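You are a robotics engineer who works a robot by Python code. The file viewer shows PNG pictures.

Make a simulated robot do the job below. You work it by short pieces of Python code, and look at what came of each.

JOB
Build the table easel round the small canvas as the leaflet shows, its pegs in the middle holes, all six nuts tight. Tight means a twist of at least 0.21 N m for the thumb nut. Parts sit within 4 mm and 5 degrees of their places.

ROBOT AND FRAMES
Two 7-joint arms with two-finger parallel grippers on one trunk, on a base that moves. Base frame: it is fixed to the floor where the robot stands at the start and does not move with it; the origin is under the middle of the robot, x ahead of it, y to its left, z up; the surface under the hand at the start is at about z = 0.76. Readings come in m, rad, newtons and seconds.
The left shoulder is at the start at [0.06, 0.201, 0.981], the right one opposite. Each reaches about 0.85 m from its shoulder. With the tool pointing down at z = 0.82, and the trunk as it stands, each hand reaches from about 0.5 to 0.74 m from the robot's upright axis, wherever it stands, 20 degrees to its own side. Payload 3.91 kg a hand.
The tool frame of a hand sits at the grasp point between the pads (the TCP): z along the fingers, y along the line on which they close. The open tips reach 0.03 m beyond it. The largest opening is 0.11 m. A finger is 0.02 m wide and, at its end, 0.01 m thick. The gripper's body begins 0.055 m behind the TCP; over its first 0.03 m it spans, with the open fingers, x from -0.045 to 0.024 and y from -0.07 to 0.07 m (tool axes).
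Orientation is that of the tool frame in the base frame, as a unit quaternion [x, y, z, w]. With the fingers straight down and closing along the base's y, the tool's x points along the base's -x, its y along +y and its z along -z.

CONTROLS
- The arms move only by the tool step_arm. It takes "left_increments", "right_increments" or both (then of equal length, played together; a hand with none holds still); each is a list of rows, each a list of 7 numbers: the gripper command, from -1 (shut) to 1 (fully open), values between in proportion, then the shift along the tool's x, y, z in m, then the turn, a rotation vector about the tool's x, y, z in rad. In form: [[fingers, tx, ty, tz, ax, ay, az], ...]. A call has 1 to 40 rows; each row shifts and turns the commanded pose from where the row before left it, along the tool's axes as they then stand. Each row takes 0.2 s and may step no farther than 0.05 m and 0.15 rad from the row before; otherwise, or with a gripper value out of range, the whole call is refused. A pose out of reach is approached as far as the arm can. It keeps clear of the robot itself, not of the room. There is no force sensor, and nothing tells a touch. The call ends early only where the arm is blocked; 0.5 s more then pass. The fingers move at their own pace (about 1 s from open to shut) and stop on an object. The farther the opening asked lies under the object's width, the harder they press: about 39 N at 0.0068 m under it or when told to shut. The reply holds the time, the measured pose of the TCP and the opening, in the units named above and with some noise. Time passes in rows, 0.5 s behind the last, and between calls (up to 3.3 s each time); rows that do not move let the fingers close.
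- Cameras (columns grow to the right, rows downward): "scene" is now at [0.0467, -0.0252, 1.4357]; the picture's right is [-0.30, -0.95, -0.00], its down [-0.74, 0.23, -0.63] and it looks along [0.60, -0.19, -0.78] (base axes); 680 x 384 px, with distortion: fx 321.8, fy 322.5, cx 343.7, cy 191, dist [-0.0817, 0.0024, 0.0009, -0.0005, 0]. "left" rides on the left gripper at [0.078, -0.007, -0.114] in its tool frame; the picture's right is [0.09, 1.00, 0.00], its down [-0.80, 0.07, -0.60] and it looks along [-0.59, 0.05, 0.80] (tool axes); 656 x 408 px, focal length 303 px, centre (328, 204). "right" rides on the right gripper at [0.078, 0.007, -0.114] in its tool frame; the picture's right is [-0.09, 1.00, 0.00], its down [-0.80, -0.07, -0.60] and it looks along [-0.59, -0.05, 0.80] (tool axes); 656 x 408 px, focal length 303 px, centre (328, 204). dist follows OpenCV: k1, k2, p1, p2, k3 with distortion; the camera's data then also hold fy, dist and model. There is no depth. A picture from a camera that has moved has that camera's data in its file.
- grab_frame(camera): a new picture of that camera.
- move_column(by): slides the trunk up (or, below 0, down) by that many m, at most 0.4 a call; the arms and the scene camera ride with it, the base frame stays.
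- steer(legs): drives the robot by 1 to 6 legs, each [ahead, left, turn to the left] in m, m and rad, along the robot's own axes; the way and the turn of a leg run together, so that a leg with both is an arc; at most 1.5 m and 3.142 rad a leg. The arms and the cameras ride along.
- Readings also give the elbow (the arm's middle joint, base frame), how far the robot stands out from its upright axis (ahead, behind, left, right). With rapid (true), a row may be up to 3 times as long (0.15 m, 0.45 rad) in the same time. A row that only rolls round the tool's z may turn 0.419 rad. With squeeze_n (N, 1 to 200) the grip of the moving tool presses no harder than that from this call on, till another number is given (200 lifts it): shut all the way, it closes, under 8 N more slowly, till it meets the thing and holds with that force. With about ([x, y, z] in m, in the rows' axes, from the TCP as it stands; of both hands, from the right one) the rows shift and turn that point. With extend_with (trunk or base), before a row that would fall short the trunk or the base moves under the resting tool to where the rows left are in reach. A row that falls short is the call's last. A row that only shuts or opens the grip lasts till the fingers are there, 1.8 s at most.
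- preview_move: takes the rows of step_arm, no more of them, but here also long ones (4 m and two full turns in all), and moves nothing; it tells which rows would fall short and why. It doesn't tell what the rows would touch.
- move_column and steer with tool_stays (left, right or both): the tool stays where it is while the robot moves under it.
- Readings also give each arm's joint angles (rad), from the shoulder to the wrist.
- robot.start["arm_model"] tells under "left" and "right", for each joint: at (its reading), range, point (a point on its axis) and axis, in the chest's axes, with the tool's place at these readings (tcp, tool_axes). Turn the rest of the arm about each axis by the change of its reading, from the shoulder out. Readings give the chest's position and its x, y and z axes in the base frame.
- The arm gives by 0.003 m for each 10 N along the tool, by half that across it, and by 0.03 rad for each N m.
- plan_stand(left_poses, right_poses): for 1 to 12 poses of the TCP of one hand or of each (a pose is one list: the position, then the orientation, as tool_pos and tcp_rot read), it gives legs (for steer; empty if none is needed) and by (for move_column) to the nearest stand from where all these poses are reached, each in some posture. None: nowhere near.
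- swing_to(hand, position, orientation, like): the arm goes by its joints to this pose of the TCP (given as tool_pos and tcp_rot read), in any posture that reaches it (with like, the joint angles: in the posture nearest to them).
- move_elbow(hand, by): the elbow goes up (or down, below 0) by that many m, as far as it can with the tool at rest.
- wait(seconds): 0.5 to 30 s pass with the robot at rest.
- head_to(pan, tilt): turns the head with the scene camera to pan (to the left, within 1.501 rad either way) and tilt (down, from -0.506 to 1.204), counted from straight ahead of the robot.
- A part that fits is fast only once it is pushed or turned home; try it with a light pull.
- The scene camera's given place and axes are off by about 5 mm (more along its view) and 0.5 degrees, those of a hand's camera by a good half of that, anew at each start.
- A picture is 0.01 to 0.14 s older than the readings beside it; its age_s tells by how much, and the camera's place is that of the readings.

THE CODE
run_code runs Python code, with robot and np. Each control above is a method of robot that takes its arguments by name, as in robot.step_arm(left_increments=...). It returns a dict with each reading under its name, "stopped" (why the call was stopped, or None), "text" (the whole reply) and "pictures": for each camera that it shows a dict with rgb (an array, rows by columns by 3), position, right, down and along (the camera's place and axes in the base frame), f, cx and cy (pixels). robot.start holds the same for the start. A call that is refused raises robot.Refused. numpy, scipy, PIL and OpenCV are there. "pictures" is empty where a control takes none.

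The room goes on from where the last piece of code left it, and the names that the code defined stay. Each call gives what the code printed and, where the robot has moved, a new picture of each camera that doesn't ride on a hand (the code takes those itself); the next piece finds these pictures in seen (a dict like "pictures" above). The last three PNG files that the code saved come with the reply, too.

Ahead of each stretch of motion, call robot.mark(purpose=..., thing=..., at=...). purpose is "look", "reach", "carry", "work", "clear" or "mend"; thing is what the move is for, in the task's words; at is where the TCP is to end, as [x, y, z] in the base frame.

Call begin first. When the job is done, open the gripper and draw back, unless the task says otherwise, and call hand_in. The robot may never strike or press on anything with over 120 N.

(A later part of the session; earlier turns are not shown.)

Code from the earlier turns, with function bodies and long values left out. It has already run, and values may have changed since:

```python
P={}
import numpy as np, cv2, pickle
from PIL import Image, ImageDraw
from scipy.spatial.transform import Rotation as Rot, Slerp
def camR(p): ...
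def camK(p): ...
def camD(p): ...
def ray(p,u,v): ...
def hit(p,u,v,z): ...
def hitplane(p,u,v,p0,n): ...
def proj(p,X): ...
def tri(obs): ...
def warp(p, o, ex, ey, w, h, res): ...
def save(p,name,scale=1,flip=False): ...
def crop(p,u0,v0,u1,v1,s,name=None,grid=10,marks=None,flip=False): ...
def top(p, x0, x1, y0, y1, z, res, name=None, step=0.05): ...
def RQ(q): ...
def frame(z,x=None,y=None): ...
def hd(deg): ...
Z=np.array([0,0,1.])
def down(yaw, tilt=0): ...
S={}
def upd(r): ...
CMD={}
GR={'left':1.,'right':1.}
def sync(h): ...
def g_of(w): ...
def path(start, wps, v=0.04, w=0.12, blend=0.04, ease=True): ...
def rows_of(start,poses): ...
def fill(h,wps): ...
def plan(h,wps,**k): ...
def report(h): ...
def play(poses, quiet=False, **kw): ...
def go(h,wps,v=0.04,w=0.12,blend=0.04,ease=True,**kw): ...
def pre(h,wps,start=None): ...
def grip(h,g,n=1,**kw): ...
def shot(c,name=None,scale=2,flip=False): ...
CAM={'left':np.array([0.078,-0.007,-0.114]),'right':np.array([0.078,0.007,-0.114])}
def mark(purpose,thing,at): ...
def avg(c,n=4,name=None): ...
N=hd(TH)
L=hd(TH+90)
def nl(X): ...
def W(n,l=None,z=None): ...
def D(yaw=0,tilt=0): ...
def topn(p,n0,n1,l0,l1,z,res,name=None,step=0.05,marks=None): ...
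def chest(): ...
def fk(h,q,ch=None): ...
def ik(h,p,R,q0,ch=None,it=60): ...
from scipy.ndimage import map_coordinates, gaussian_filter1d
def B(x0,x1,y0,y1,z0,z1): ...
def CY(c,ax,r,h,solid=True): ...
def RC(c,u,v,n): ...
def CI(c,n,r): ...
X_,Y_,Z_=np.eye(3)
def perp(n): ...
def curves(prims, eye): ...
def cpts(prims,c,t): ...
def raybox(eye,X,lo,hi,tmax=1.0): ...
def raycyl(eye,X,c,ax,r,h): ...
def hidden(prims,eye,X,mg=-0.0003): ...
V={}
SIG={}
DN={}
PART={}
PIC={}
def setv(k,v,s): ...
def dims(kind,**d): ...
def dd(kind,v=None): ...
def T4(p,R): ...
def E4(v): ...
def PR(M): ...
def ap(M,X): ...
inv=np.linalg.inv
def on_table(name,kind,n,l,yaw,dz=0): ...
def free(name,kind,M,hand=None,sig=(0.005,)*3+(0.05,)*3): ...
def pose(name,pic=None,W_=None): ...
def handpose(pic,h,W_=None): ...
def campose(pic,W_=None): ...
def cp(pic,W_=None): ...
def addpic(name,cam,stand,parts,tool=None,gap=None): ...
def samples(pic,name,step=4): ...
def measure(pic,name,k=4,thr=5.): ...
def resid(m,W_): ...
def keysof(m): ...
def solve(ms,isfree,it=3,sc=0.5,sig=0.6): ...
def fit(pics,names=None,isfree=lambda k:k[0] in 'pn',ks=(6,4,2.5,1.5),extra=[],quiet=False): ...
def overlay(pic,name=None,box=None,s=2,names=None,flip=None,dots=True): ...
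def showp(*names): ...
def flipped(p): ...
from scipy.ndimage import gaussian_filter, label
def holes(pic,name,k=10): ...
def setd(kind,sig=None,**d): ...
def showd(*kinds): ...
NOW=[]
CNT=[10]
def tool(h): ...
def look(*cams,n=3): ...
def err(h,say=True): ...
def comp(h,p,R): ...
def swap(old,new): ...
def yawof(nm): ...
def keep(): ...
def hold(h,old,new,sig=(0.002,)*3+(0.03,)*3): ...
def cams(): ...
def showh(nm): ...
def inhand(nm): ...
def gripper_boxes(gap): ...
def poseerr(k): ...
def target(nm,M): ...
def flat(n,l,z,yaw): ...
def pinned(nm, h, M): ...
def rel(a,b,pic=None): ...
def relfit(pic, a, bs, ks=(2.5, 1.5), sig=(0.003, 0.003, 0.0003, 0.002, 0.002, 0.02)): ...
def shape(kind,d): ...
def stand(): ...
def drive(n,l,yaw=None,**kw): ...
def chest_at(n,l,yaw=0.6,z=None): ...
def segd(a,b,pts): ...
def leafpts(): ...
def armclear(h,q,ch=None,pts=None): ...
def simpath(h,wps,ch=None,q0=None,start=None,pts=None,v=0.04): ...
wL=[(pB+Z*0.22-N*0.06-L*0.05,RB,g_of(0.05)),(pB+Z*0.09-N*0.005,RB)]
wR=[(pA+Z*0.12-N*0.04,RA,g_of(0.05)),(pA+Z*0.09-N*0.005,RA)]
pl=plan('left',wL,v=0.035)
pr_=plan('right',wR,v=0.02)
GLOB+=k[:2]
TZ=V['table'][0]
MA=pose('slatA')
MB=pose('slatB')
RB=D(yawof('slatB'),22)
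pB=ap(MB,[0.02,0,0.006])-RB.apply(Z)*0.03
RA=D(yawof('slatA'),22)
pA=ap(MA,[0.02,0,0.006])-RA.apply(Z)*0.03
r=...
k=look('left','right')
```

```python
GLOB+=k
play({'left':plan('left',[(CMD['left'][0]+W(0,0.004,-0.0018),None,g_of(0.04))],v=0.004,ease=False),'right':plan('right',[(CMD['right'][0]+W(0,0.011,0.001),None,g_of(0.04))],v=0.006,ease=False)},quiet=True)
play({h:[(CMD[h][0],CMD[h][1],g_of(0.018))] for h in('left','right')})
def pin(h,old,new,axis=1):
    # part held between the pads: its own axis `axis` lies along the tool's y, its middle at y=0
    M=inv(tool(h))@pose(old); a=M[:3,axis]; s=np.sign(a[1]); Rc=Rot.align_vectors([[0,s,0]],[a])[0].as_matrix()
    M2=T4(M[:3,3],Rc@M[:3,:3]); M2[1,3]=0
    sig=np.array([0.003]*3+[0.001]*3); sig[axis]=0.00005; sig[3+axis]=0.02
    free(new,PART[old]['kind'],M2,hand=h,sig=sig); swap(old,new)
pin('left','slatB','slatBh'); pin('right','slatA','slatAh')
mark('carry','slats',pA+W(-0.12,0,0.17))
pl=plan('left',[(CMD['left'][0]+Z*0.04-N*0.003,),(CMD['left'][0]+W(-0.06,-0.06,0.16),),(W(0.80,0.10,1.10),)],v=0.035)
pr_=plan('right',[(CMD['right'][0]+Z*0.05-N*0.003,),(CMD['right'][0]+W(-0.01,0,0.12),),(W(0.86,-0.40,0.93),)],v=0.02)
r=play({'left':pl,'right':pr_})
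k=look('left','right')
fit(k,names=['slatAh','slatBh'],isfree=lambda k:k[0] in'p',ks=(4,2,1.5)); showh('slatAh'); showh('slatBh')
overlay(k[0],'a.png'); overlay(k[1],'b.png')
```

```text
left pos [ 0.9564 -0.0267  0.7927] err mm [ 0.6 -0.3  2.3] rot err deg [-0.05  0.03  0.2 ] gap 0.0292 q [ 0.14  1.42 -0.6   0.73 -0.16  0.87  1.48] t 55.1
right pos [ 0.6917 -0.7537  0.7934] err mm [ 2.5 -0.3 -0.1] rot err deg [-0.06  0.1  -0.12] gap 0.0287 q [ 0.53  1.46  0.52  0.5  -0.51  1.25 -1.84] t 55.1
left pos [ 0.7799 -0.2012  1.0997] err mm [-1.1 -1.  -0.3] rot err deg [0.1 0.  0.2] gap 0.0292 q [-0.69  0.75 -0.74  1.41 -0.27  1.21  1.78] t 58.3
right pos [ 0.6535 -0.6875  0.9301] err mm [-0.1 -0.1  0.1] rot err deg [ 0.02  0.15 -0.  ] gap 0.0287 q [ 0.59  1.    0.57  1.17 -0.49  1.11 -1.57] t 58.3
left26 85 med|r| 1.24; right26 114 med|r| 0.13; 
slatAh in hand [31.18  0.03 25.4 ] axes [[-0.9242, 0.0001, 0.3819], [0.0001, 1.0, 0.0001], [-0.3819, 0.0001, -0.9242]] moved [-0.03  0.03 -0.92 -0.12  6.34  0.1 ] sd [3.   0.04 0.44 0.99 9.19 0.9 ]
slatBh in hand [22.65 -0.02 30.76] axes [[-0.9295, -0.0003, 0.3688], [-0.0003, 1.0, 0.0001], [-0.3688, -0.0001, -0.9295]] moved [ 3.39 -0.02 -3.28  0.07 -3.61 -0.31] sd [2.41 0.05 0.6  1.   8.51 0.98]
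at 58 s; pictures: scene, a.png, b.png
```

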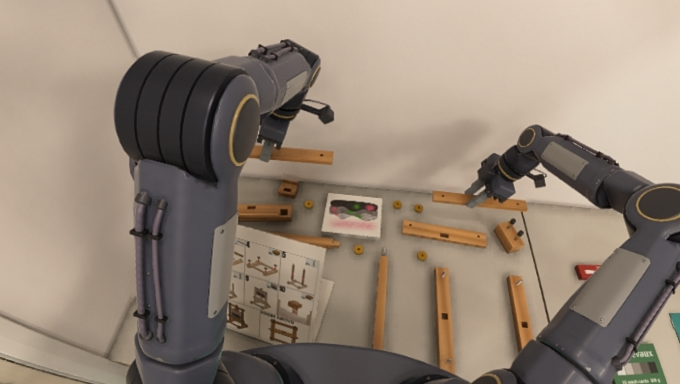

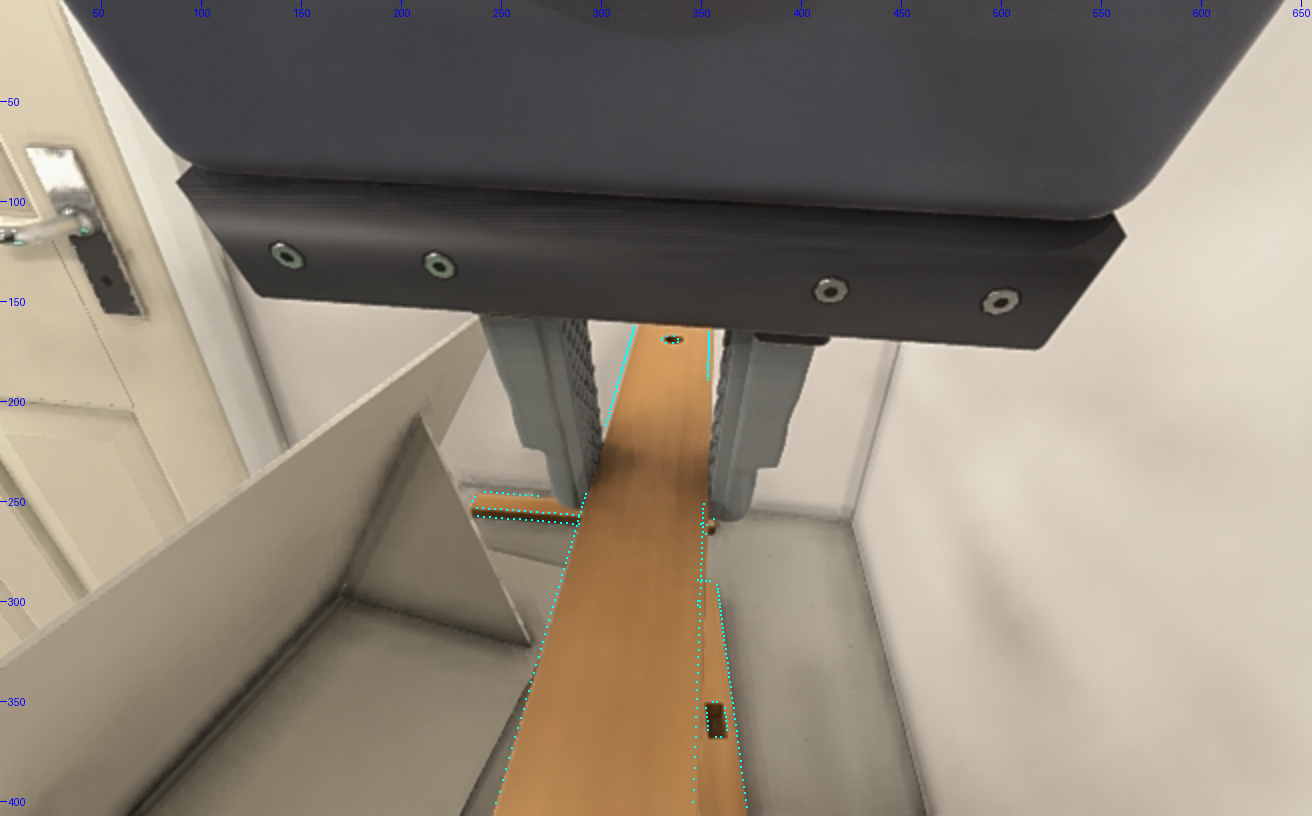

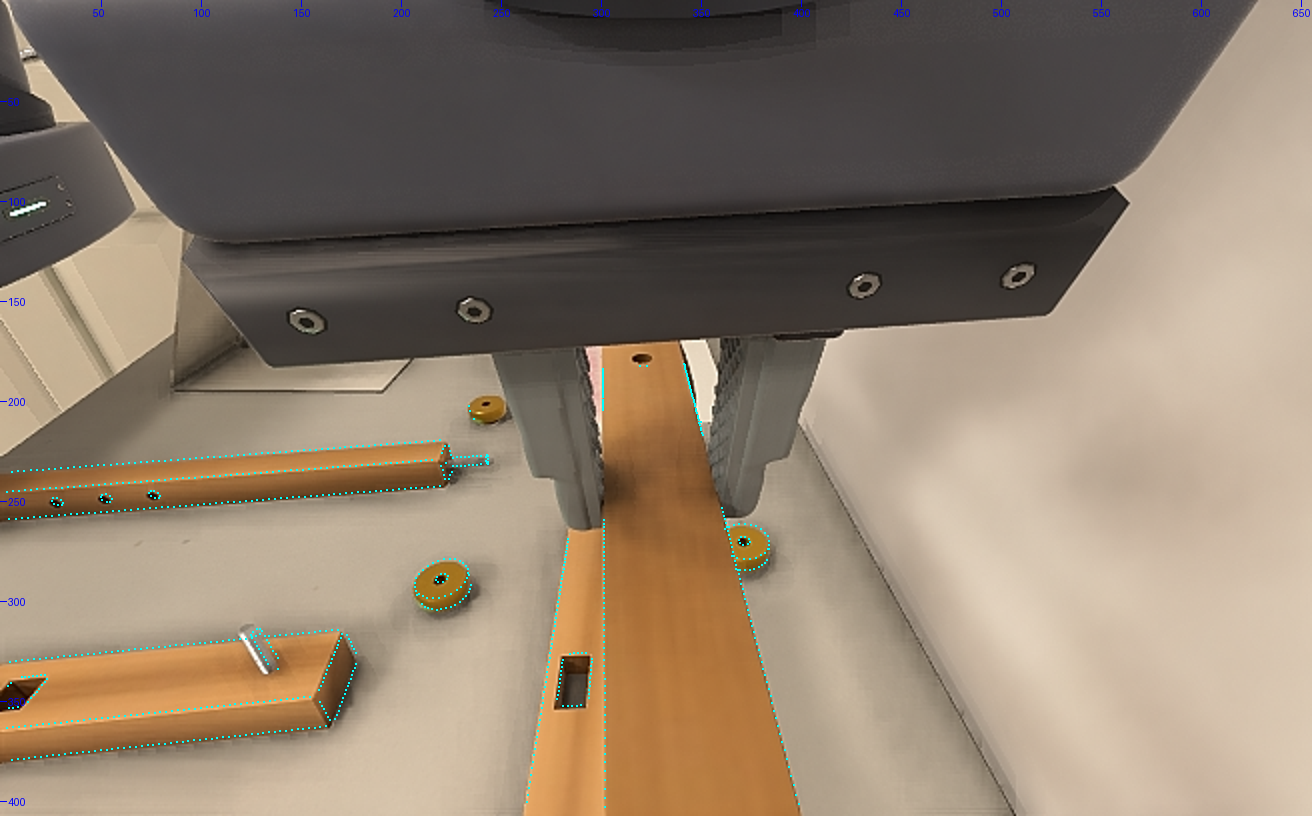

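```python
def gripper_boxes(gap):
    o=[B(-0.047,0.0242,-0.058,0.058,-0.2,-0.0538)]
    for s in(-1,1):
        for (z0,z1,th,hw) in((0.008,0.031,0.0125,0.0118),(-0.06,0.012,0.021,0.0135),(-0.075,-0.052,0.022,0.02)):
            y=sorted([s*(gap/2-0.0006),s*(gap/2+th)]); o.append(B(-hw,hw,y[0],y[1],z0,z1))
    return o
setd('ledge',W=.047,lo=0.0,lw=.0075,hy=-.0055,sy=.011); SIG['d:ledge'][DN['ledge'].index('lo')]=0.0003
V['p:ledge'][0]+=0.002
dims('grip',x=.024,y1=.0252,y2=.0458,z=-.062,ex=.024,ez=-.0542); SIG['d:grip'][:]=[.0005,.002,.002,.003,.0003,.003]
SELF=[]
for h,pic in(('left','left4'),('right','right4')):
    nm='grip_'+h; free(nm,'grip',np.eye(4),hand=h,sig=[1e-7]*6); c=cp(pic); Tt=handpose(pic,h); img=P[pic]['rgb'].astype(float).mean(2); X=[];A=[];Q=[];Nn=[]
    for s,j in((-1,2),(-1,1),(1,1),(1,2)):
        d=dd('grip'); x=np.array([d['x'],s*d['y%d'%j],d['z']]); uv=proj(c,ap(Tt,x))[0]
        U,Vv=np.meshgrid(np.arange(656),np.arange(408)); near=np.hypot(U-uv[0],Vv-uv[1])<22
        bh=cv2.morphologyEx(img,cv2.MORPH_BLACKHAT,cv2.getStructuringElement(cv2.MORPH_ELLIPSE,(13,13))); g=gaussian_filter(bh,2)*near
        jj=np.unravel_index(g.argmax(),g.shape); lb,_=label(bh>0.55*bh[jj]); mk=lb==lb[jj]; q=np.array([U[mk].mean(),Vv[mk].mean()]); print(h,uv.round(1),q.round(2),mk.sum())
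        a=np.zeros((3,6)); a[0,0]=1; a[1,j]=s; a[2,3]=1
        for n_ in np.eye(2): X.append(x);A.append(a);Q.append(q);Nn.append(n_)
    for y in np.linspace(-0.04,0.04,9):
        x=np.array([d['ex'],y,d['ez']]); uv=proj(c,ap(Tt,x))[0]; u=int(round(uv[0])); col=img[int(uv[1])-15:int(uv[1])+15,u-1:u+2].mean(1); gr=np.abs(gaussian_filter1d(col,0.8,order=1)); i=gr.argmax()
        if gr[i]<30: continue
        v=int(uv[1])-15+i+0.5*(gr[i-1]-gr[i+1])/(gr[i-1]-2*gr[i]+gr[i+1]); t=proj(c,ap(Tt,x+Y_*0.001))[0]-uv; t/=np.linalg.norm(t)
        a=np.zeros((3,6)); a[0,4]=1; a[2,5]=1; X.append(x);A.append(a);Q.append([u,v]);Nn.append([-t[1],t[0]])
    SELF.append(dict(pic=pic,name=nm,X=np.array(X),A=np.array(A),d0=V['d:grip'].copy(),q=np.array(Q),n=np.array(Nn),w=np.ones(len(X))*2,kind='grip'))
GLOB+=k
fit(k,isfree=lambda k:k[0] in'n',ks=(4,3),quiet=True)
solve(SELF,lambda k:k in('c:left','c:right','d:grip'),sc=3)
ms=fit(GLOB,isfree=lambda k:k[0]!='f',ks=(4,2.5,2,1.5),extra=SELF); cams(); showd('grip','ledge','slat','foot'); print([resid(m,V).round(2) for m in SELF]); showh('slatAh'); showh('slatBh')
for kk in GLOB:
    if PIC[kk]['cam']=='left': poseerr(kk)
overlay('left25','a.png'); overlay('left26','b.png')
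```

```text
left [163.2 261.6] [155. 256.] 29
left [245.8 266.7] [240.11 261.22] 27
left [437.1 278.4] [435.89 273.93] 28
left [511.2 283. ] [512.12 279.  ] 24
right [147.6 263.6] [146.04 269.07] 28
right [223.  258.8] [223.11 263.93] 28
right [415.1 246.4] [419. 252.] 46
right [496.9 241.2] [502.26 246.03] 31
scene0 250 med|r| 0.12; scene2 234 med|r| 0.15; left0 347 med|r| 0.12; right0 388 med|r| 0.11; scene4 395 med|r| 0.13; left3 347 med|r| 0.13; right3 581 med|r| 0.11; left4 595 med|r| 0.11; right4 774 med|r| 0.14; right11 583 med|r| 0.18; right12 365 med|r| 0.23; right15 534 med|r| 0.12; right13 136 med|r| 0.18; right16 480 med|r| 0.15; right17 461 med|r| 0.13; right18 427 med|r| 0.20; right19 413 med|r| 0.24; right20 410 med|r| 0.21; scene20 392 med|r| 0.14; right21 663 med|r| 0.13; left23 600 med|r| 0.13; right23 799 med|r| 0.08; scene23 437 med|r| 0.13; left24 586 med|r| 0.13; right24 666 med|r| 0.15; left25 611 med|r| 0.21; right25 498 med|r| 0.23; left26 213 med|r| 0.29; right26 723 med|r| 0.16; 
table
[ 0.7579 -0.0001 -0.0003]
('left', array([-1.88, -3.33, -4.23, -0.29,  8.82, -6.28]))
('right', array([-0.17, -0.89, -4.52, -1.34,  6.75,  0.93]))
('scene', array([  4.42,   2.01,   0.83,   6.05,   2.37, -13.88]))
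grip x=23.3 y1=25.7 y2=46.9 z=-61.7 ex=24.0 ez=-54.4
ledge L=243.4 W=46.6 H=24.0 ll=168.9 lo=-0.0 lw=6.9 lh=11.9 sy=10.8 sl=24.7 sw=13.1 hx=100.0 hy=-5.6 h=22.8 hw=23.0
slat L=250.7 W=30.0 H=11.4 hx=100.3 rh=3.4
foot L=259.7 W=33.5 H=21.3 sx=103.6 rs=1.3 hs=24.3 m=15.0 my=15.0 mx=0.1
[array([-0.08, -0.03, -0.  ,  0.21, -0.07,  0.04, -0.08, -0.14, -0.13,  0.03, -0.13,  0.06,  0.15, -0.02,  0.1 ,  0.19]), array([-0.64, -0.17, -0.5 ,  0.09, -0.9 , -0.36, -0.3 ,  0.3 , -0.02, -0.05, -0.15, -0.02])]
slatAh in hand [30.15 -0.   26.21] axes [[-0.9263, 0.0008, 0.3769], [0.0008, 1.0, -0.0003], [-0.3769, -0.0, -0.9263]] moved [ 1.22 -0.   -1.29  0.    0.93  0.83] sd [1.69 0.04 0.75 1.   7.65 0.84]
slatBh in hand [21.81 -0.03 27.8 ] axes [[-0.9231, -0.0009, 0.3847], [-0.0008, 1.0, 0.0002], [-0.3847, -0.0001, -0.9231]] moved [ 3.07 -0.03 -0.23  0.09 13.5  -0.87] sd [1.95 0.05 0.82 1.   7.89 0.93]
left0 | -cam [-0.53  0.01 -0.07] [-0.04  0.   -0.01] sd [0.4  0.38 0.37]
left3 | -cam [-0.04 -0.05 -0.04] [ 0.02  0.   -0.03] sd [0.41 0.4  0.41]
left4 | -cam [0.15 0.42 0.24] [ 0.04 -0.06  0.02] sd [0.34 0.36 0.31]
left23 | -cam [-0.67  1.1   0.04] [0.05 0.12 0.02] | -read [-0.55  1.28  0.53] [ 0.08 -0.06  0.02] | -cmd [-0.55  1.28  0.53] [ 0.08 -0.06  0.02] sd [0.25 0.25 0.24]
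left24 | -cam [ 0.13  0.08 -1.28] [-0.09 -0.07  0.03] | -read [0.71 2.03 0.6 ] [-0.04 -0.13  0.07] | -cmd [-1.44  0.88 -0.36] [-0.   -0.19  0.34] sd [0.21 0.2  0.23]
left25 | -cam [-0.26  1.27 -0.49] [-0.01 -0.04  0.05] | -read [-0.86 -0.39  0.05] [ 0.02 -0.02  0.04] | -cmd [ 0.43  1.02 -0.08] [-0.1  -0.1   0.21] sd [0.2  0.2  0.21]
left26 | -cam [0.05 1.09 0.03] [ 0.04 -0.01 -0.02] | -read [-0.24  2.94 -1.17] [-0.07 -0.04 -0.02] | -cmd [-0.87  1.58 -1.47] [ 0.03 -0.01  0.18] sd [0.27 0.25 0.29]
at 58 s; pictures: a.png, b.png
```

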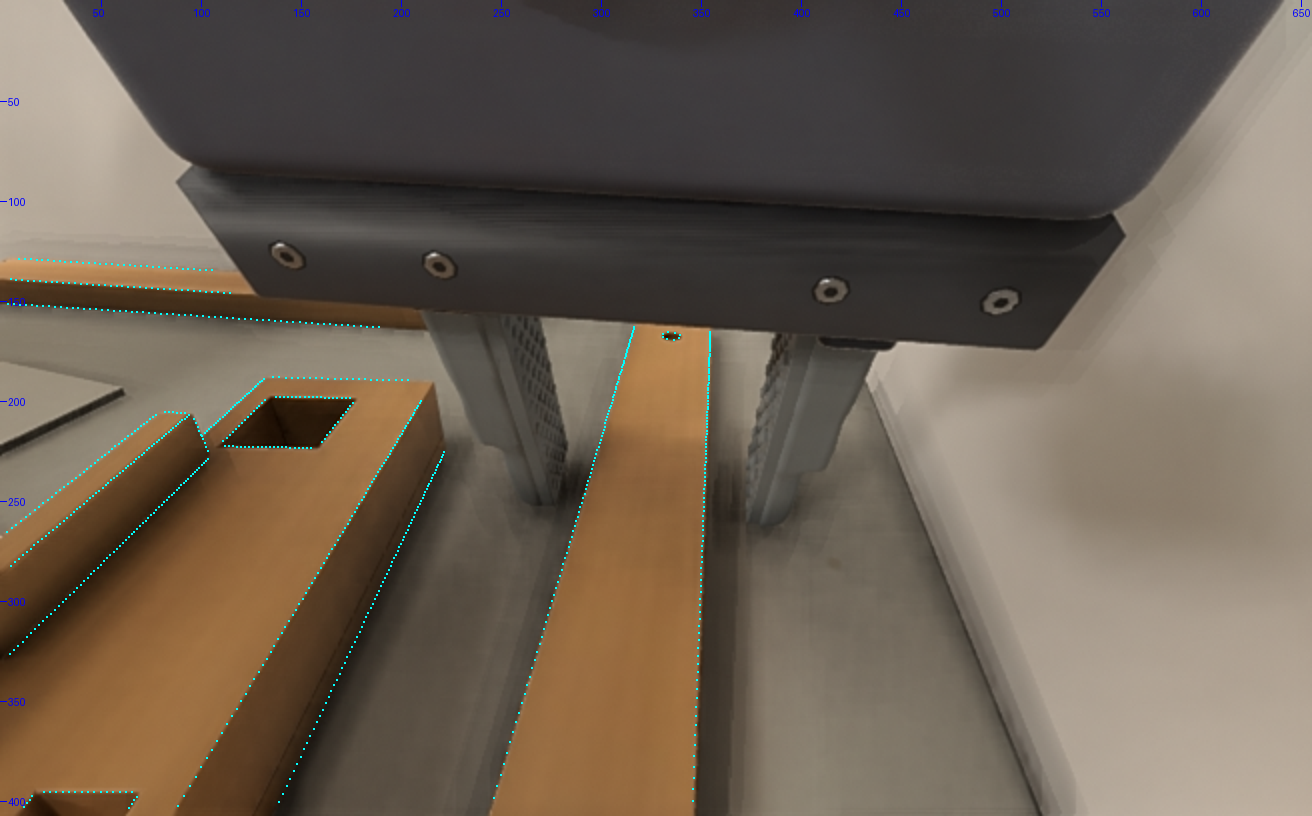

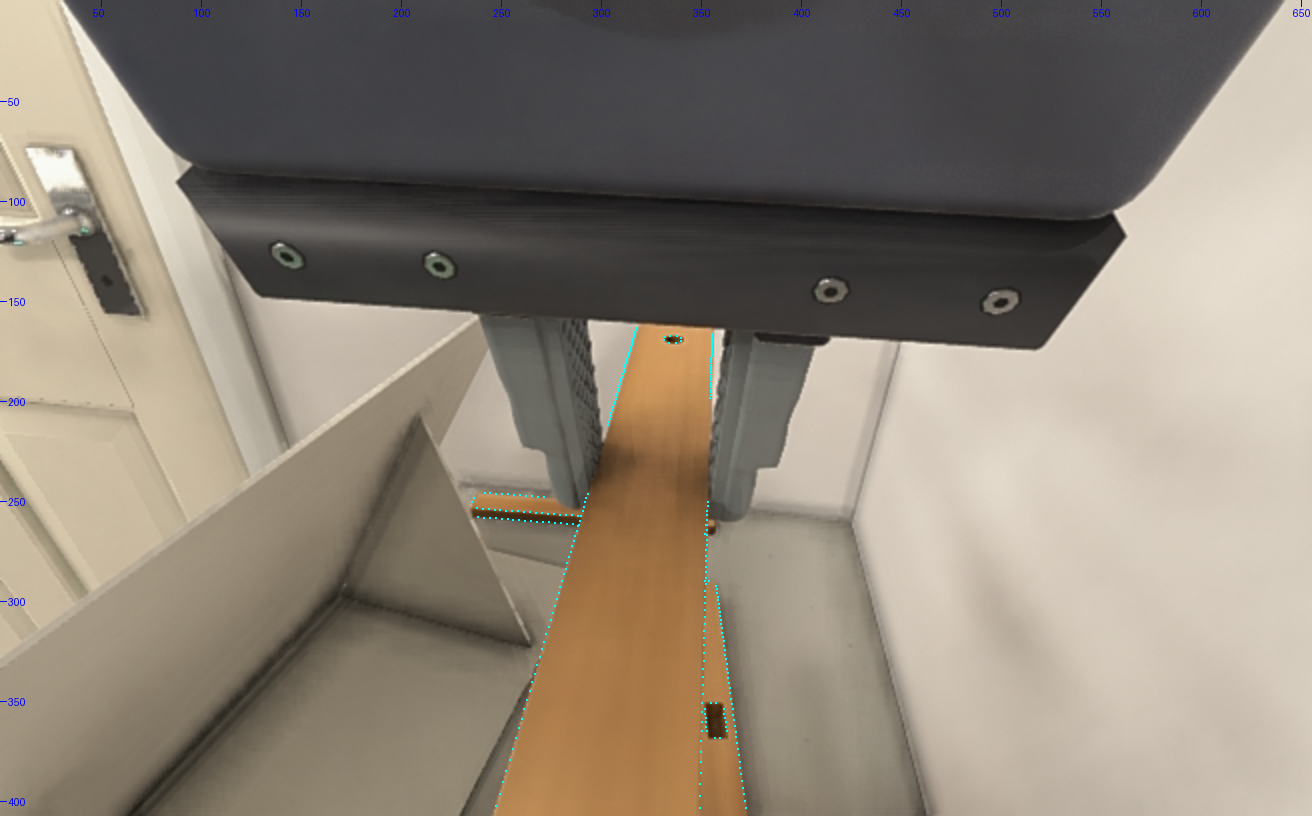

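```python
_samples0=samples
def samples(pic,name,step=4,studs=False):
    s=_samples0(pic,name,step)
    if s is None or studs or not s['kind'].startswith(('foot','upright')): return s
    pr=shape(s['kind'],dd(s['kind'])); iscyl=np.array([pr[c[0]][0]=='cyl' for c in s['cs']]); s['ok']=s['ok']&~iscyl[s['ids']]
    return s
setd('foot',sx=.1055,rs=.003,hs=.024)
def studpic(pic,nm,sg,s=12,half=22):
    c=cp(pic); M=pose(nm,pic); d=dd('foot'); X=ap(M,[[sg*d['sx'],0,d['H']+0.011]]); uv=proj(c,X)[0]
    if not(5<uv[0]<650 and 5<uv[1]<403): return None
    Mo=inv(handpose(pic,PIC[pic]['cam']))
    if hidden(gripper_boxes(PIC[pic]['gap'][PIC[pic]['cam']]),ap(Mo,c['position']),ap(Mo,X),0)[0]: return None
    u,v=655-uv[0],407-uv[1]; box=(int(u-half),int(v-half),int(u+half),int(v+half))
    im=crop(flipped(P[pic]),*box,s,grid=0); dr=ImageDraw.Draw(im); q=samples(pic,nm,3,True); pr=shape('foot',d); m=np.array([pr[c_[0]][0]=='cyl' for c_ in q['cs']])[q['ids']]
    for a,b in q['uv'][m]:
        x=(655-a-max(0,box[0])+.5)*s; y=(407-b-max(0,box[1])+.5)*s; dr.rectangle([x-1,y-1,x+1,y+1],fill=(0,255,255))
    dr.text((4,4),'%s %s %d'%(pic,nm,sg),fill=(0,0,255)); return im
def sheet(ims,name,cols=4):
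    ims=[i for i in ims if i is not None]; w=max(i.width for i in ims); h=max(i.height for i in ims); o=Image.new('RGB',(w*min(cols,len(ims)),h*((len(ims)+cols-1)//cols)))
    for j,i in enumerate(ims): o.paste(i,((j%cols)*w,(j//cols)*h))
    o.save(name)
sheet([studpic(p_,nm,sg,8) for p_ in('right17','right20','right21','right23','right24','right25','right26') for nm in('footL','footR') if nm in PIC[p_]['parts'] for sg in(-1,1)],'a.png')
```

```text
at 58 s; pictures: a.png
```

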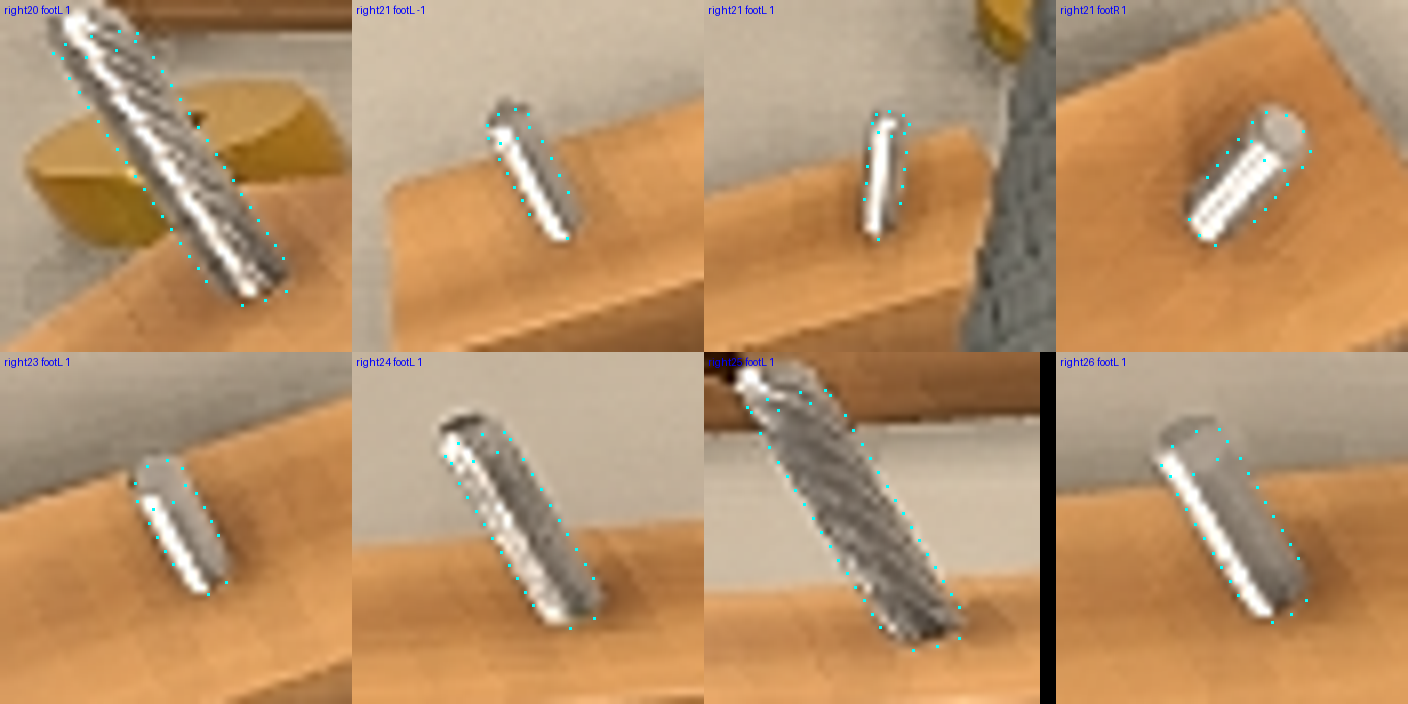

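```python
setd('foot',sx=.105,rs=.003,hs=.026); keep()
def slatgoal(sg,up):
    d=dd('foot'); a=ap(pose('footL'),[sg*d['sx'],0,0.0217]); b=ap(pose('footR'),[sg*d['sx'],0,0.0217]); x=a-b; dist=np.linalg.norm(x); x[2]=0; x/=np.linalg.norm(x)
    return T4((a+b)/2+Z*up,np.stack([x,np.cross(Z,x),Z],1)),dist
print(slatgoal(1,0)[1],slatgoal(-1,0)[1])
p,R=target('slatAh',slatgoal(1,0.04)[0])
mark('carry','slat',p)
r=drive(0.17,-0.18)
go('right',[(p+Z*0.03,R),(p,R)],v=0.025); err('right')
k=look('right','scene')
fit(k[:1],isfree=lambda k:k[0] in'ns' or k=='p:slatAh',ks=(4,2,1.5)); poseerr(k[0]); showh('slatAh')
def holesoff(pic,nm,sg,flip=1):
    M=pose(nm,pic); d=dd('foot'); o=[]
    for s,f in((1,'footL'),(-1,'footR')):
        h=ap(M,[flip*s*0.1,0,0]); t=ap(pose(f),[sg*d['sx'],0,0.0217+d['hs']]); o.append(nl(h-t)*1000)
    print('hole - stud tip (n,l,z mm): left',o[0].round(2),'right',o[1].round(2)); return np.array(o)/1000
holesoff(k[0],'slatAh',1)
overlay(k[0],'a.png')
```

```text
0.2003250613374502 0.19955074485357543
stand [ 0.1721 -0.1806] 0.5891929143498444 z 1.1313 L [0.6939 0.0372 1.0993] R [ 0.7517 -0.463   0.9292] t 59.9
right pos [ 0.4878 -0.6449  0.854 ] err mm [ 1.7  1.5 -1.3] rot err deg [-0.17 -0.11  0.05] gap 0.0287 q [ 0.62  1.01  0.5   1.49 -0.56  0.78 -1.48] t 61.6
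right at [ 0.6903 -0.4229  0.8546] true-cmd mm [ 1.15  0.39 -0.71] deg [-0.01 -0.11 -0.15] true-read [ 0.11 -1.66  0.6 ]
right27 788 med|r| 0.12; 
right27 | -cam [-0.59  1.2   0.02] [-0.09  0.02  0.11] | -read [-0.48 -0.47  0.62] [ 0.02  0.07 -0.09] | -cmd [ 0.56  1.59 -0.69] [-0.11 -0.09 -0.04] sd [0.26 0.26 0.21]
slatAh in hand [30.46  0.01 25.93] axes [[-0.9265, 0.0006, 0.3762], [0.0006, 1.0, -0.0002], [-0.3762, 0.0, -0.9265]] moved [ 0.83  0.01 -1.15 -0.05  0.18  0.6 ] sd [1.59 0.04 0.41 0.99 7.35 0.83]
hole - stud tip (n,l,z mm): left [ 0.68  0.96 13.4 ] right [ 0.5   1.29 13.56]
at 62 s; pictures: scene, a.png
```

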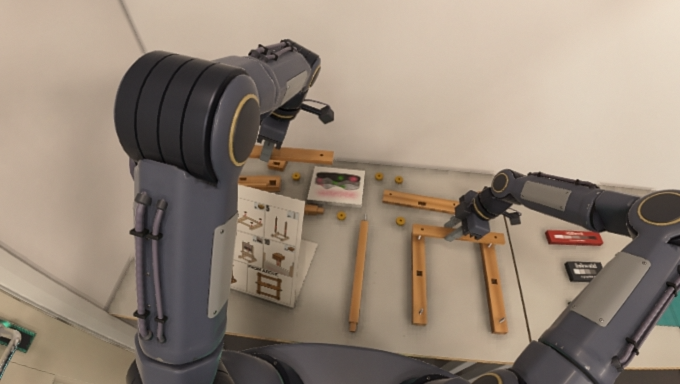

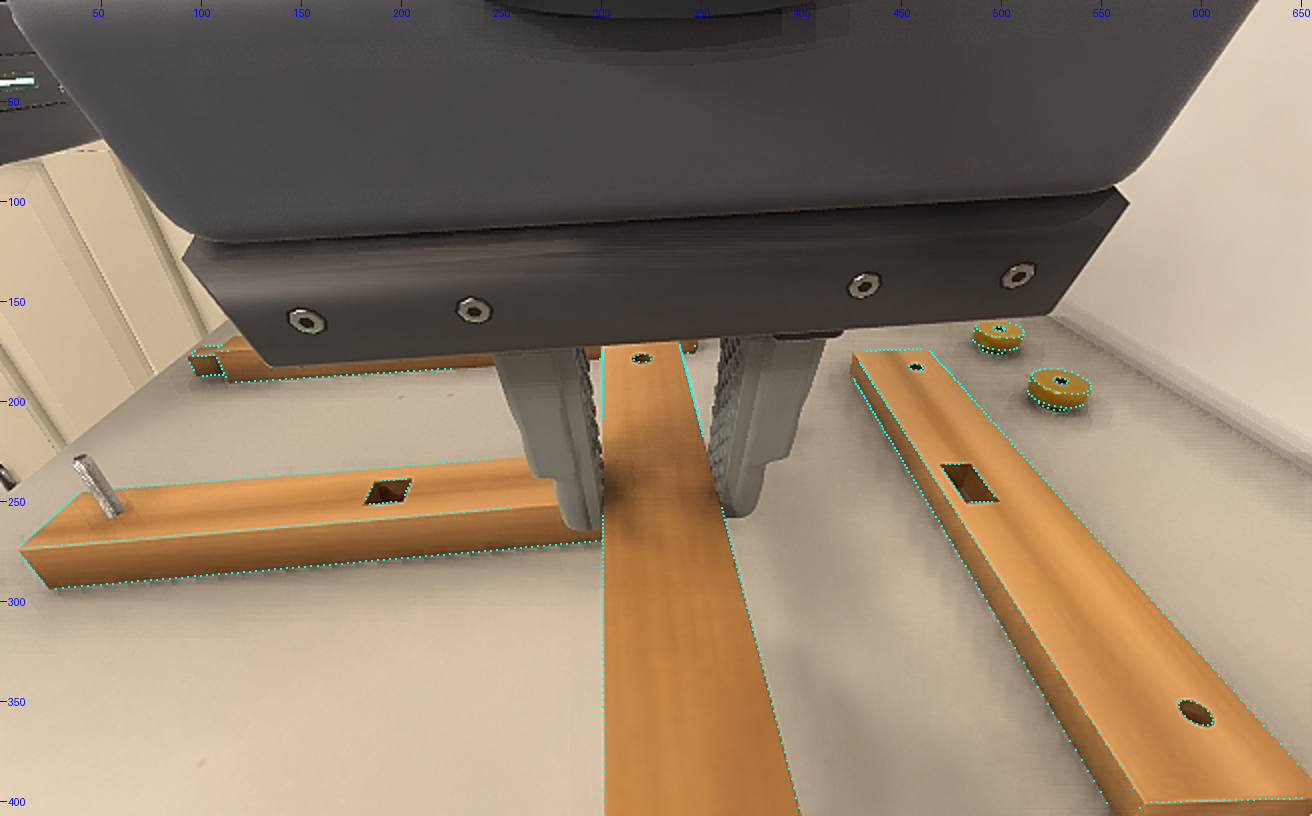

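```python
import re
def mate(pic,h):
    m=re.match(r'([a-z]+)(\d+)$',pic); o=h+m.group(2)
    return o if int(m.group(2))>10 and o in PIC else (pic if PIC[pic]['cam']==h else None)
def handpose(pic,h,W_=None):
    W_=W_ or V; I=PIC[pic]; M=I['tool'][h]; o=mate(pic,h)
    if o: M=M@E4(W_['n:'+o])
    return E4(W_['s:'+I['stand']])@M
def keysof(m):
    I=PIC[m['pic']]; o=['p:'+m['name'],'d:'+m['kind'],'c:'+I['cam'],'f:'+I['cam'],'n:'+m['pic'],'s:'+I['stand'],'table']
    h=PART[m['name']].get('hand')
    if h and mate(m['pic'],h) and mate(m['pic'],h)!=m['pic']: o.append('n:'+mate(m['pic'],h))
    return o
_samples1=samples
def capsules(pic):
    I=PIC[pic]; o=[]
    if 'q' not in I or 'chest' not in I: return o
    for h in('left','right'):
        t,T,J,_=fk(h,I['q'][h],I['chest']); z=T.apply(Z)
        o+=[(J[0],J[1],0.075),(J[1],J[3],0.066),(J[3],J[5],0.058)]
        if I['cam']!=h: o+=[(J[5],t-z*0.13,0.048),(t+T.apply(CAM[h]),t+T.apply(CAM[h]+[0.01,0,-0.015]),0.028),(t+T.apply(CAM[h]+[0.01,0,-0.015]),t-z*0.15,0.012)]
    return o
def samples(pic,name,step=4,studs=False):
    s=_samples1(pic,name,step,studs)
    if s is None: return s
    cps=capsules(pic)
    if cps:
        e=campose(pic)[:3,3]; Xw=ap(pose(name,pic),s['X']); d=Xw-e; Ln=np.linalg.norm(d,axis=1); d/=Ln[:,None]
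        for a,b,r in cps:
            for t in np.linspace(0,1,max(2,int(np.linalg.norm(b-a)/0.02))):
                c=a+(b-a)*t-e; u=d@c; s['ok']&=~((c@c-u*u<r*r)&(u>0)&(u<Ln))
    return s
_look0=look
def look(*cams,n=3):
    o=_look0(*cams,n=n)
    for k in([o] if isinstance(o,str) else o):
        PIC[k]['chest']=chest()
        if PIC[k]['cam']!='scene': SIG['n:'+k][:]=[0.0007]*3+[0.0013]*3
    return o
for kk in k: PIC[kk]['chest']=chest()
SIG['n:'+k[0]][:]=[0.0007]*3+[0.0013]*3
fit(k[1:],isfree=lambda k:k[0] in'n' and 'scene' in k,ks=(3,2),quiet=True)
ms=fit(k,names=[x for x in NOW if x!='slatBh'],isfree=lambda k:k[0] in'ns' or k=='p:slatAh',ks=(2.5,1.5,1.5)); poseerr(k[0]); showh('slatAh'); holesoff(k[0],'slatAh',1)
overlay(k[1],'a.png',(395,195,525,345),7)
```

```text
right27 788 med|r| 0.12; scene27 324 med|r| 0.12; 
right27 | -cam [-0.61  1.22  0.05] [-0.11  0.02  0.11] | -read [-0.5  -0.44  0.65] [-0.    0.07 -0.1 ] | -cmd [ 0.54  1.61 -0.66] [-0.12 -0.1  -0.04] sd [0.41 0.41 0.27]
slatAh in hand [31.43  0.02 25.37] axes [[-0.9279, 0.0007, 0.3728], [0.0007, 1.0, -0.0002], [-0.3728, 0.0001, -0.9279]] moved [-0.28  0.02 -0.99 -0.06 -3.52  0.7 ] sd [0.55 0.04 0.31 0.99 4.31 0.81]
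hole - stud tip (n,l,z mm): left [ 0.64 -0.13 13.94] right [ 0.47  0.2  13.41]
at 62 s; pictures: a.png
```

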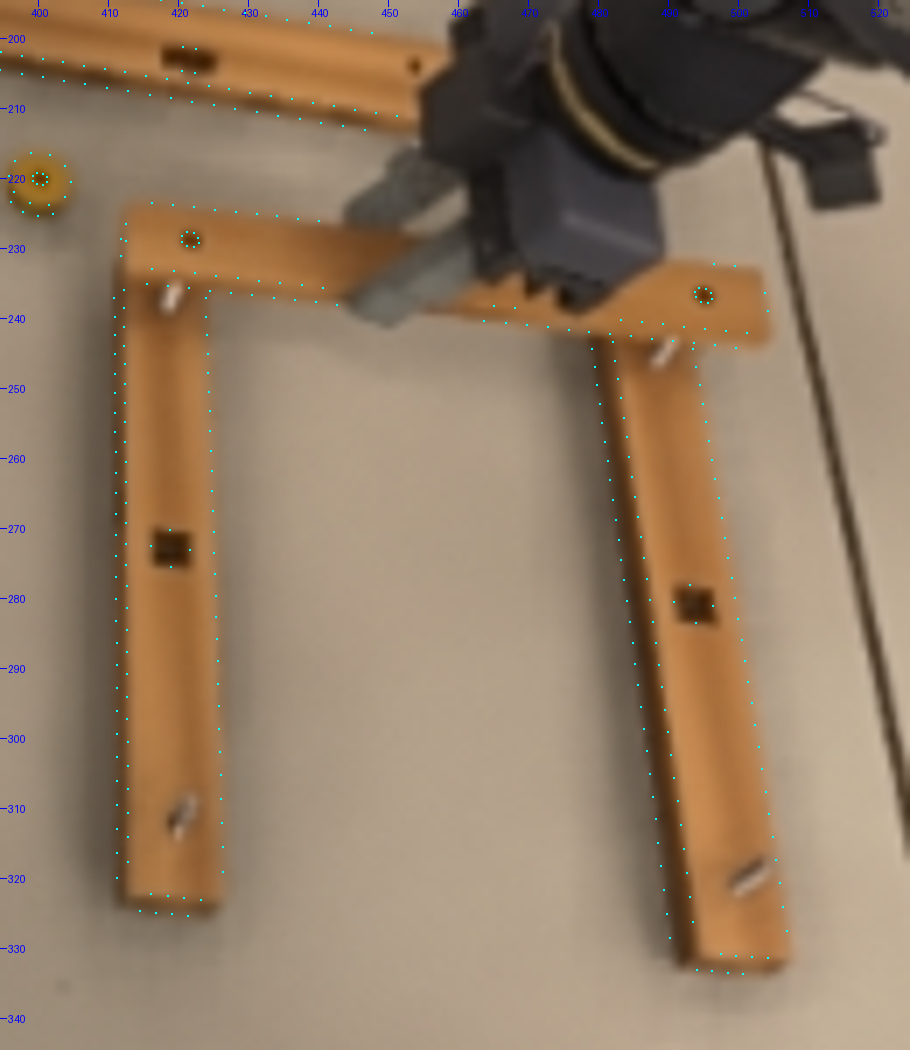

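```python
GLOB+=k
def nudge(h,dn,dl,dz,dyaw=0,about=None,v=0.005,**kw):
    p,R=CMD[h]; Rz=Rot.from_euler('z',dyaw,degrees=True); c=p if about is None else about
    return go(h,[(c+Rz.apply(p-c)+W(dn,dl,dz)/1000,Rz*R)],v=v,ease=False,quiet=True,**kw)
def see(h,held,cams=None,skip=(),ks=(3,2,1.5),also=()):
    k=look(*(cams or (h,'scene'))); k=[k] if isinstance(k,str) else k
    fr=['p:'+x for x in ([held] if held else [])+list(also)]
    fit(k,names=[x for x in NOW if x not in skip],isfree=lambda q:q[0]=='n' or q in fr,ks=ks); 
    if h+str(CNT[0]) in k: poseerr(h+str(CNT[0]))
    return k
nudge('right',-0.55,0,-11.5)
k=see('right','slatAh',skip=['slatBh']); showh('slatAh'); o=holesoff(k[0],'slatAh',1)
```

```text
right28 750 med|r| 0.13; scene28 323 med|r| 0.11; 
right28 | -cam [-0.53  0.78  0.38] [-0.02  0.02  0.11] | -read [-1.55  0.95  0.08] [0.1  0.09 0.06] | -cmd [-0.29  0.3   0.07] [-0.18 -0.08 -0.05] sd [0.08 0.15 0.09]
slatAh in hand [31.61  0.01 25.34] axes [[-0.9285, 0.0006, 0.3713], [0.0006, 1.0, -0.0002], [-0.3713, 0.0, -0.9285]] moved [-0.46  0.01 -1.03 -0.05 -5.05  0.63] sd [0.55 0.04 0.31 0.99 4.31 0.81]
hole - stud tip (n,l,z mm): left [-0.73 -1.66  3.19] right [-0.93 -1.33  2.58]
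at 63 s; pictures: scene
```

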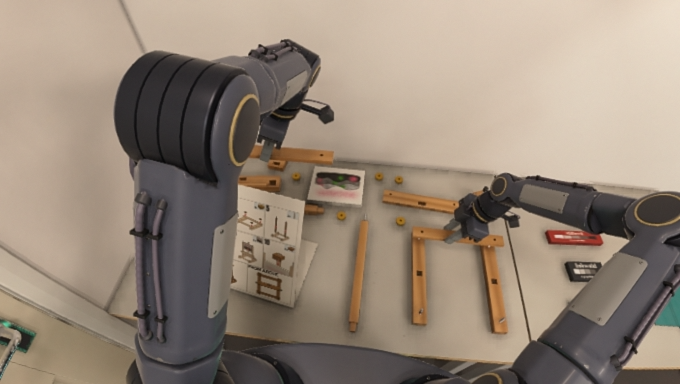

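```python
nudge('right',0.83,1.5,-1.3)
k=see('right','slatAh',skip=['slatBh']); o=holesoff(k[0],'slatAh',1); print(S['right_q'])
```

```text
right29 752 med|r| 0.14; scene29 324 med|r| 0.11; 
right29 | -cam [-0.54 -0.18 -0.92] [-0.01  0.07  0.05] | -read [0.38 0.87 0.67] [ 0.13 -0.01 -0.05] | -cmd [0.58 0.66 0.16] [-0.22 -0.12 -0.08] sd [0.08 0.15 0.09]
hole - stud tip (n,l,z mm): left [1.04 0.4  1.82] right [0.73 0.73 1.58]
[ 0.625  1.035  0.49   1.48  -0.567  0.768 -1.484]
at 63 s; pictures: scene
```

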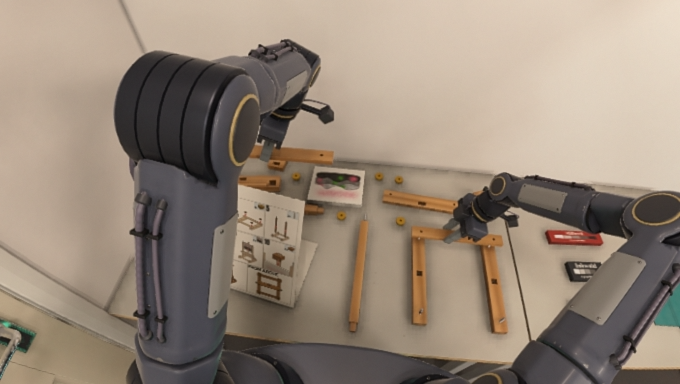

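```python
nudge('right',-0.5,-0.3,0)
k=see('right','slatAh',cams=('right',),skip=['slatBh'],ks=(2.5,1.5)); o=holesoff(k[0],'slatAh',1); print(S['right_q'],S['right'][0])
for i in range(2):
    grip('right',GR['right'],quiet=True)
    k=see('right','slatAh',cams=('right',),skip=['slatBh'],ks=(2.5,1.5)); o=holesoff(k[0],'slatAh',1); print(S['right_q'],S['right'][0],S['r']['time_s'])
```

```text
right30 753 med|r| 0.14; 
right30 | -cam [-0.55 -0.04 -1.04] [-0.01  0.07  0.05] | -read [0.4  1.   0.63] [0.04 0.03 0.02] | -cmd [1.19 1.13 0.02] [-0.24 -0.13 -0.09] sd [0.08 0.15 0.09]
hole - stud tip (n,l,z mm): left [1.19 1.54 1.16] right [0.84 1.87 1.79]
[ 0.623  1.035  0.489  1.48  -0.567  0.768 -1.484] [ 0.4871 -0.6454  0.8419]
right31 752 med|r| 0.13; 
right31 | -cam [-0.47 -0.07 -1.02] [-0.01  0.07  0.05] | -read [0.4  0.93 0.65] [0.05 0.03 0.02] | -cmd [1.19 1.06 0.05] [-0.23 -0.13 -0.08] sd [0.08 0.15 0.09]
hole - stud tip (n,l,z mm): left [1.18 1.49 1.19] right [0.83 1.82 1.83]
[ 0.625  1.035  0.49   1.48  -0.567  0.768 -1.484] [ 0.4871 -0.6454  0.8419] 63.7
right32 752 med|r| 0.13; 
right32 | -cam [-0.54 -0.   -0.98] [-0.01  0.07  0.05] | -read [0.37 0.9  0.59] [0.05 0.03 0.02] | -cmd [1.16 1.03 0.08] [-0.24 -0.13 -0.09] sd [0.08 0.15 0.09]
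hole - stud tip (n,l,z mm): left [1.16 1.44 1.23] right [0.8  1.77 1.86]
[ 0.625  1.035  0.49   1.48  -0.567  0.768 -1.484] [ 0.4871 -0.6454  0.842 ] 64.0
at 64 s; pictures: scene
```

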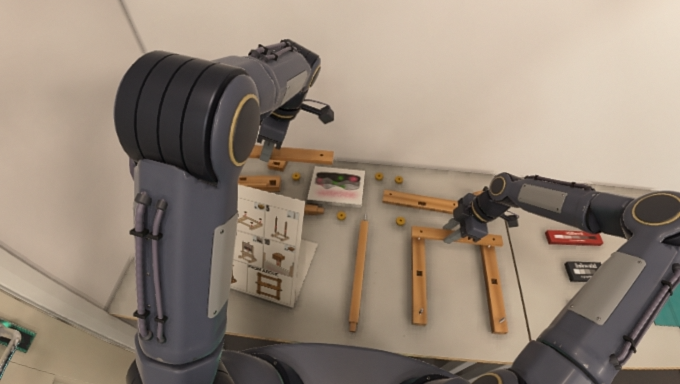

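```python
nudge('right',-0.1,-0.1,-5.5,v=0.001)
k=see('right','slatAh',skip=['slatBh'],also=['footL','footR']); o=holesoff(k[0],'slatAh',1); showh('slatAh'); showp('footL','footR')
overlay(k[1],'a.png',(395,195,525,345),7,dots=False)
```

```text
right33 732 med|r| 0.11; scene33 321 med|r| 0.11; 
right33 | -cam [-1.46 -0.03 -0.19] [-0.02  0.03  0.13] | -read [-0.14 -0.45  0.08] [0.09 0.05 0.01] | -cmd [0.7  0.19 0.47] [-0.19 -0.11 -0.09] sd [0.1  0.2  0.15]
hole - stud tip (n,l,z mm): left [ 0.35 -0.62 -3.18] right [ 0.61 -0.99 -3.77]
slatAh in hand [31.68  0.01 25.28] axes [[-0.9285, 0.0007, 0.3713], [0.0007, 1.0, -0.0002], [-0.3713, 0.0, -0.9285]] moved [-0.55  0.01 -1.   -0.04 -5.14  0.71] sd [0.58 0.04 0.33 0.99 4.43 0.81]
footL [ 0.5848 -0.3415  0.7579] ypr [0.12 0.   0.  ] sd [0.3 0.2 2. ]
footR [ 0.5832 -0.5415  0.758 ] ypr [0.27 0.   0.  ] sd [0.9 0.5 5.2]
at 66 s; pictures: scene, a.png
```

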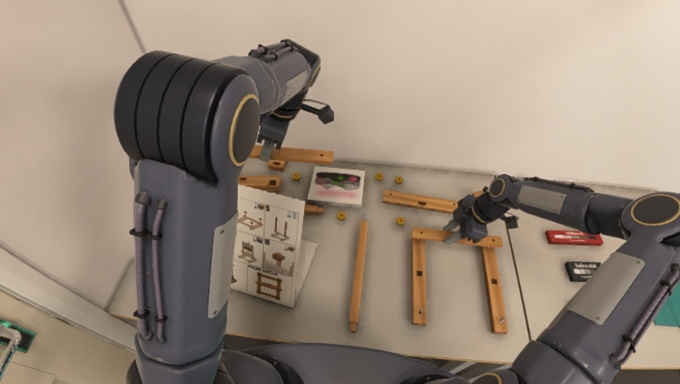

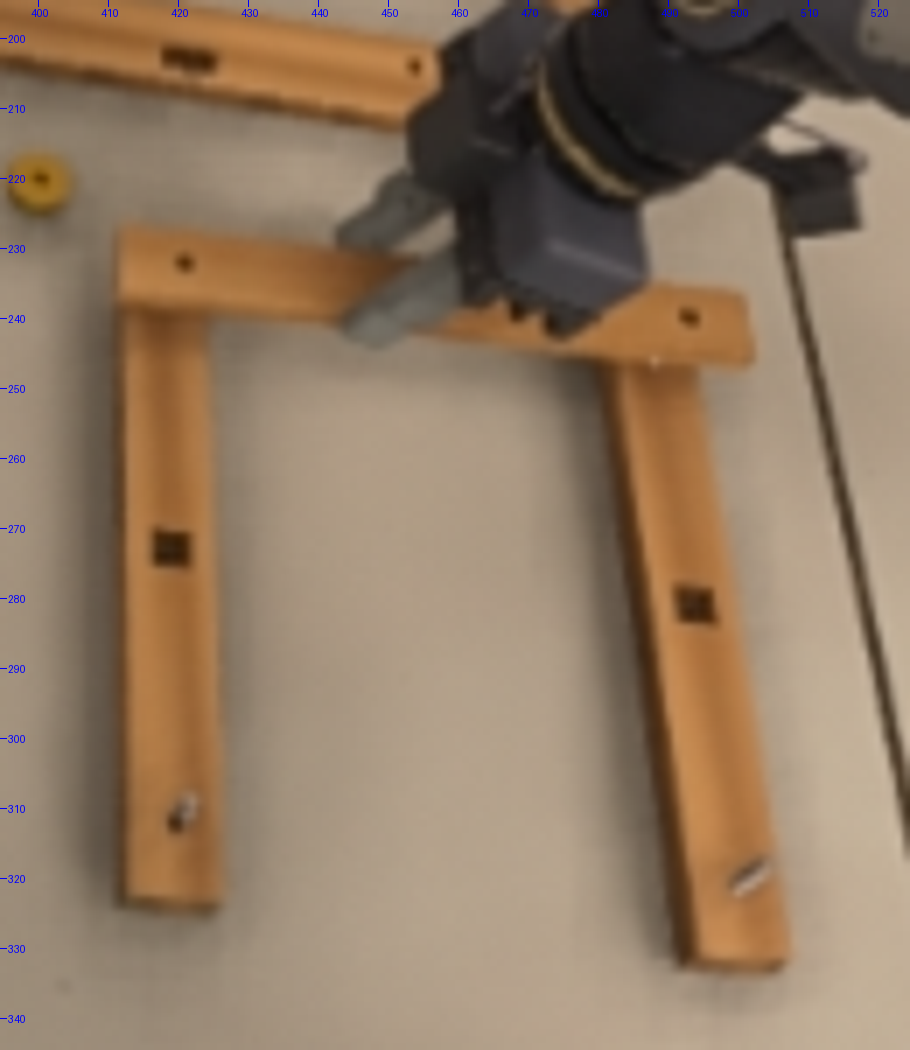

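```python
mark('work','slat',CMD['right'][0]-Z*0.023)
c=pose('slatAh',k[0])[:3,3]; p,R=CMD['right']; Rz=Rot.from_euler('z',0.75,degrees=True)
go('right',[(p-Z*0.010,),(c+Rz.apply(p-c)-Z*0.018,Rz*R),(c+Rz.apply(p-c)-Z*0.0235,)],v=0.004,ease=False)
k=see('right','slatAh',skip=['slatBh'],also=['footL','footR']); o=holesoff(k[0],'slatAh',1); showh('slatAh'); showp('footL','footR'); rel('footL','footR')
overlay(k[1],'a.png',(395,195,525,345),7,dots=False); overlay(k[0],'b.png')
```

```text
right pos [ 0.4868 -0.6451  0.8158] err mm [0.9 0.1 2.3] rot err deg [-0.18 -0.06 -0.1 ] gap 0.0287 q [ 0.63  1.1   0.47  1.45 -0.58  0.74 -1.51] t 67.0
right34 653 med|r| 0.16; scene34 313 med|r| 0.13; 
right34 | -cam [-0.43  1.43 -0.22] [-0.    0.03  0.09] | -read [-0.04  0.05 -0.9 ] [ 0.09  0.12 -0.05] | -cmd [0.72 0.46 1.39] [-0.05  0.   -0.16] sd [0.09 0.2  0.15]
hole - stud tip (n,l,z mm): left [ -0.26  -1.15 -25.41] right [  1.8   -1.44 -27.32]
slatAh in hand [32.48  0.01 25.24] axes [[-0.93, 0.0006, 0.3675], [0.0006, 1.0, -0.0002], [-0.3675, 0.0, -0.93]] moved [-1.3   0.01 -1.26 -0.03 -9.22  0.65] sd [0.76 0.04 0.4  0.99 5.71 0.86]
footL [ 0.5841 -0.3416  0.7579] ypr [0.19 0.   0.  ] sd [0.3 0.3 3.1]
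footR [ 0.5831 -0.5414  0.758 ] ypr [0.28 0.   0.  ] sd [0.9 0.5 5.4]
footR in footL [  -1.68 -199.86    0.05] ypr [0.09 0.   0.  ]
at 67 s; pictures: scene, a.png, b.png
```

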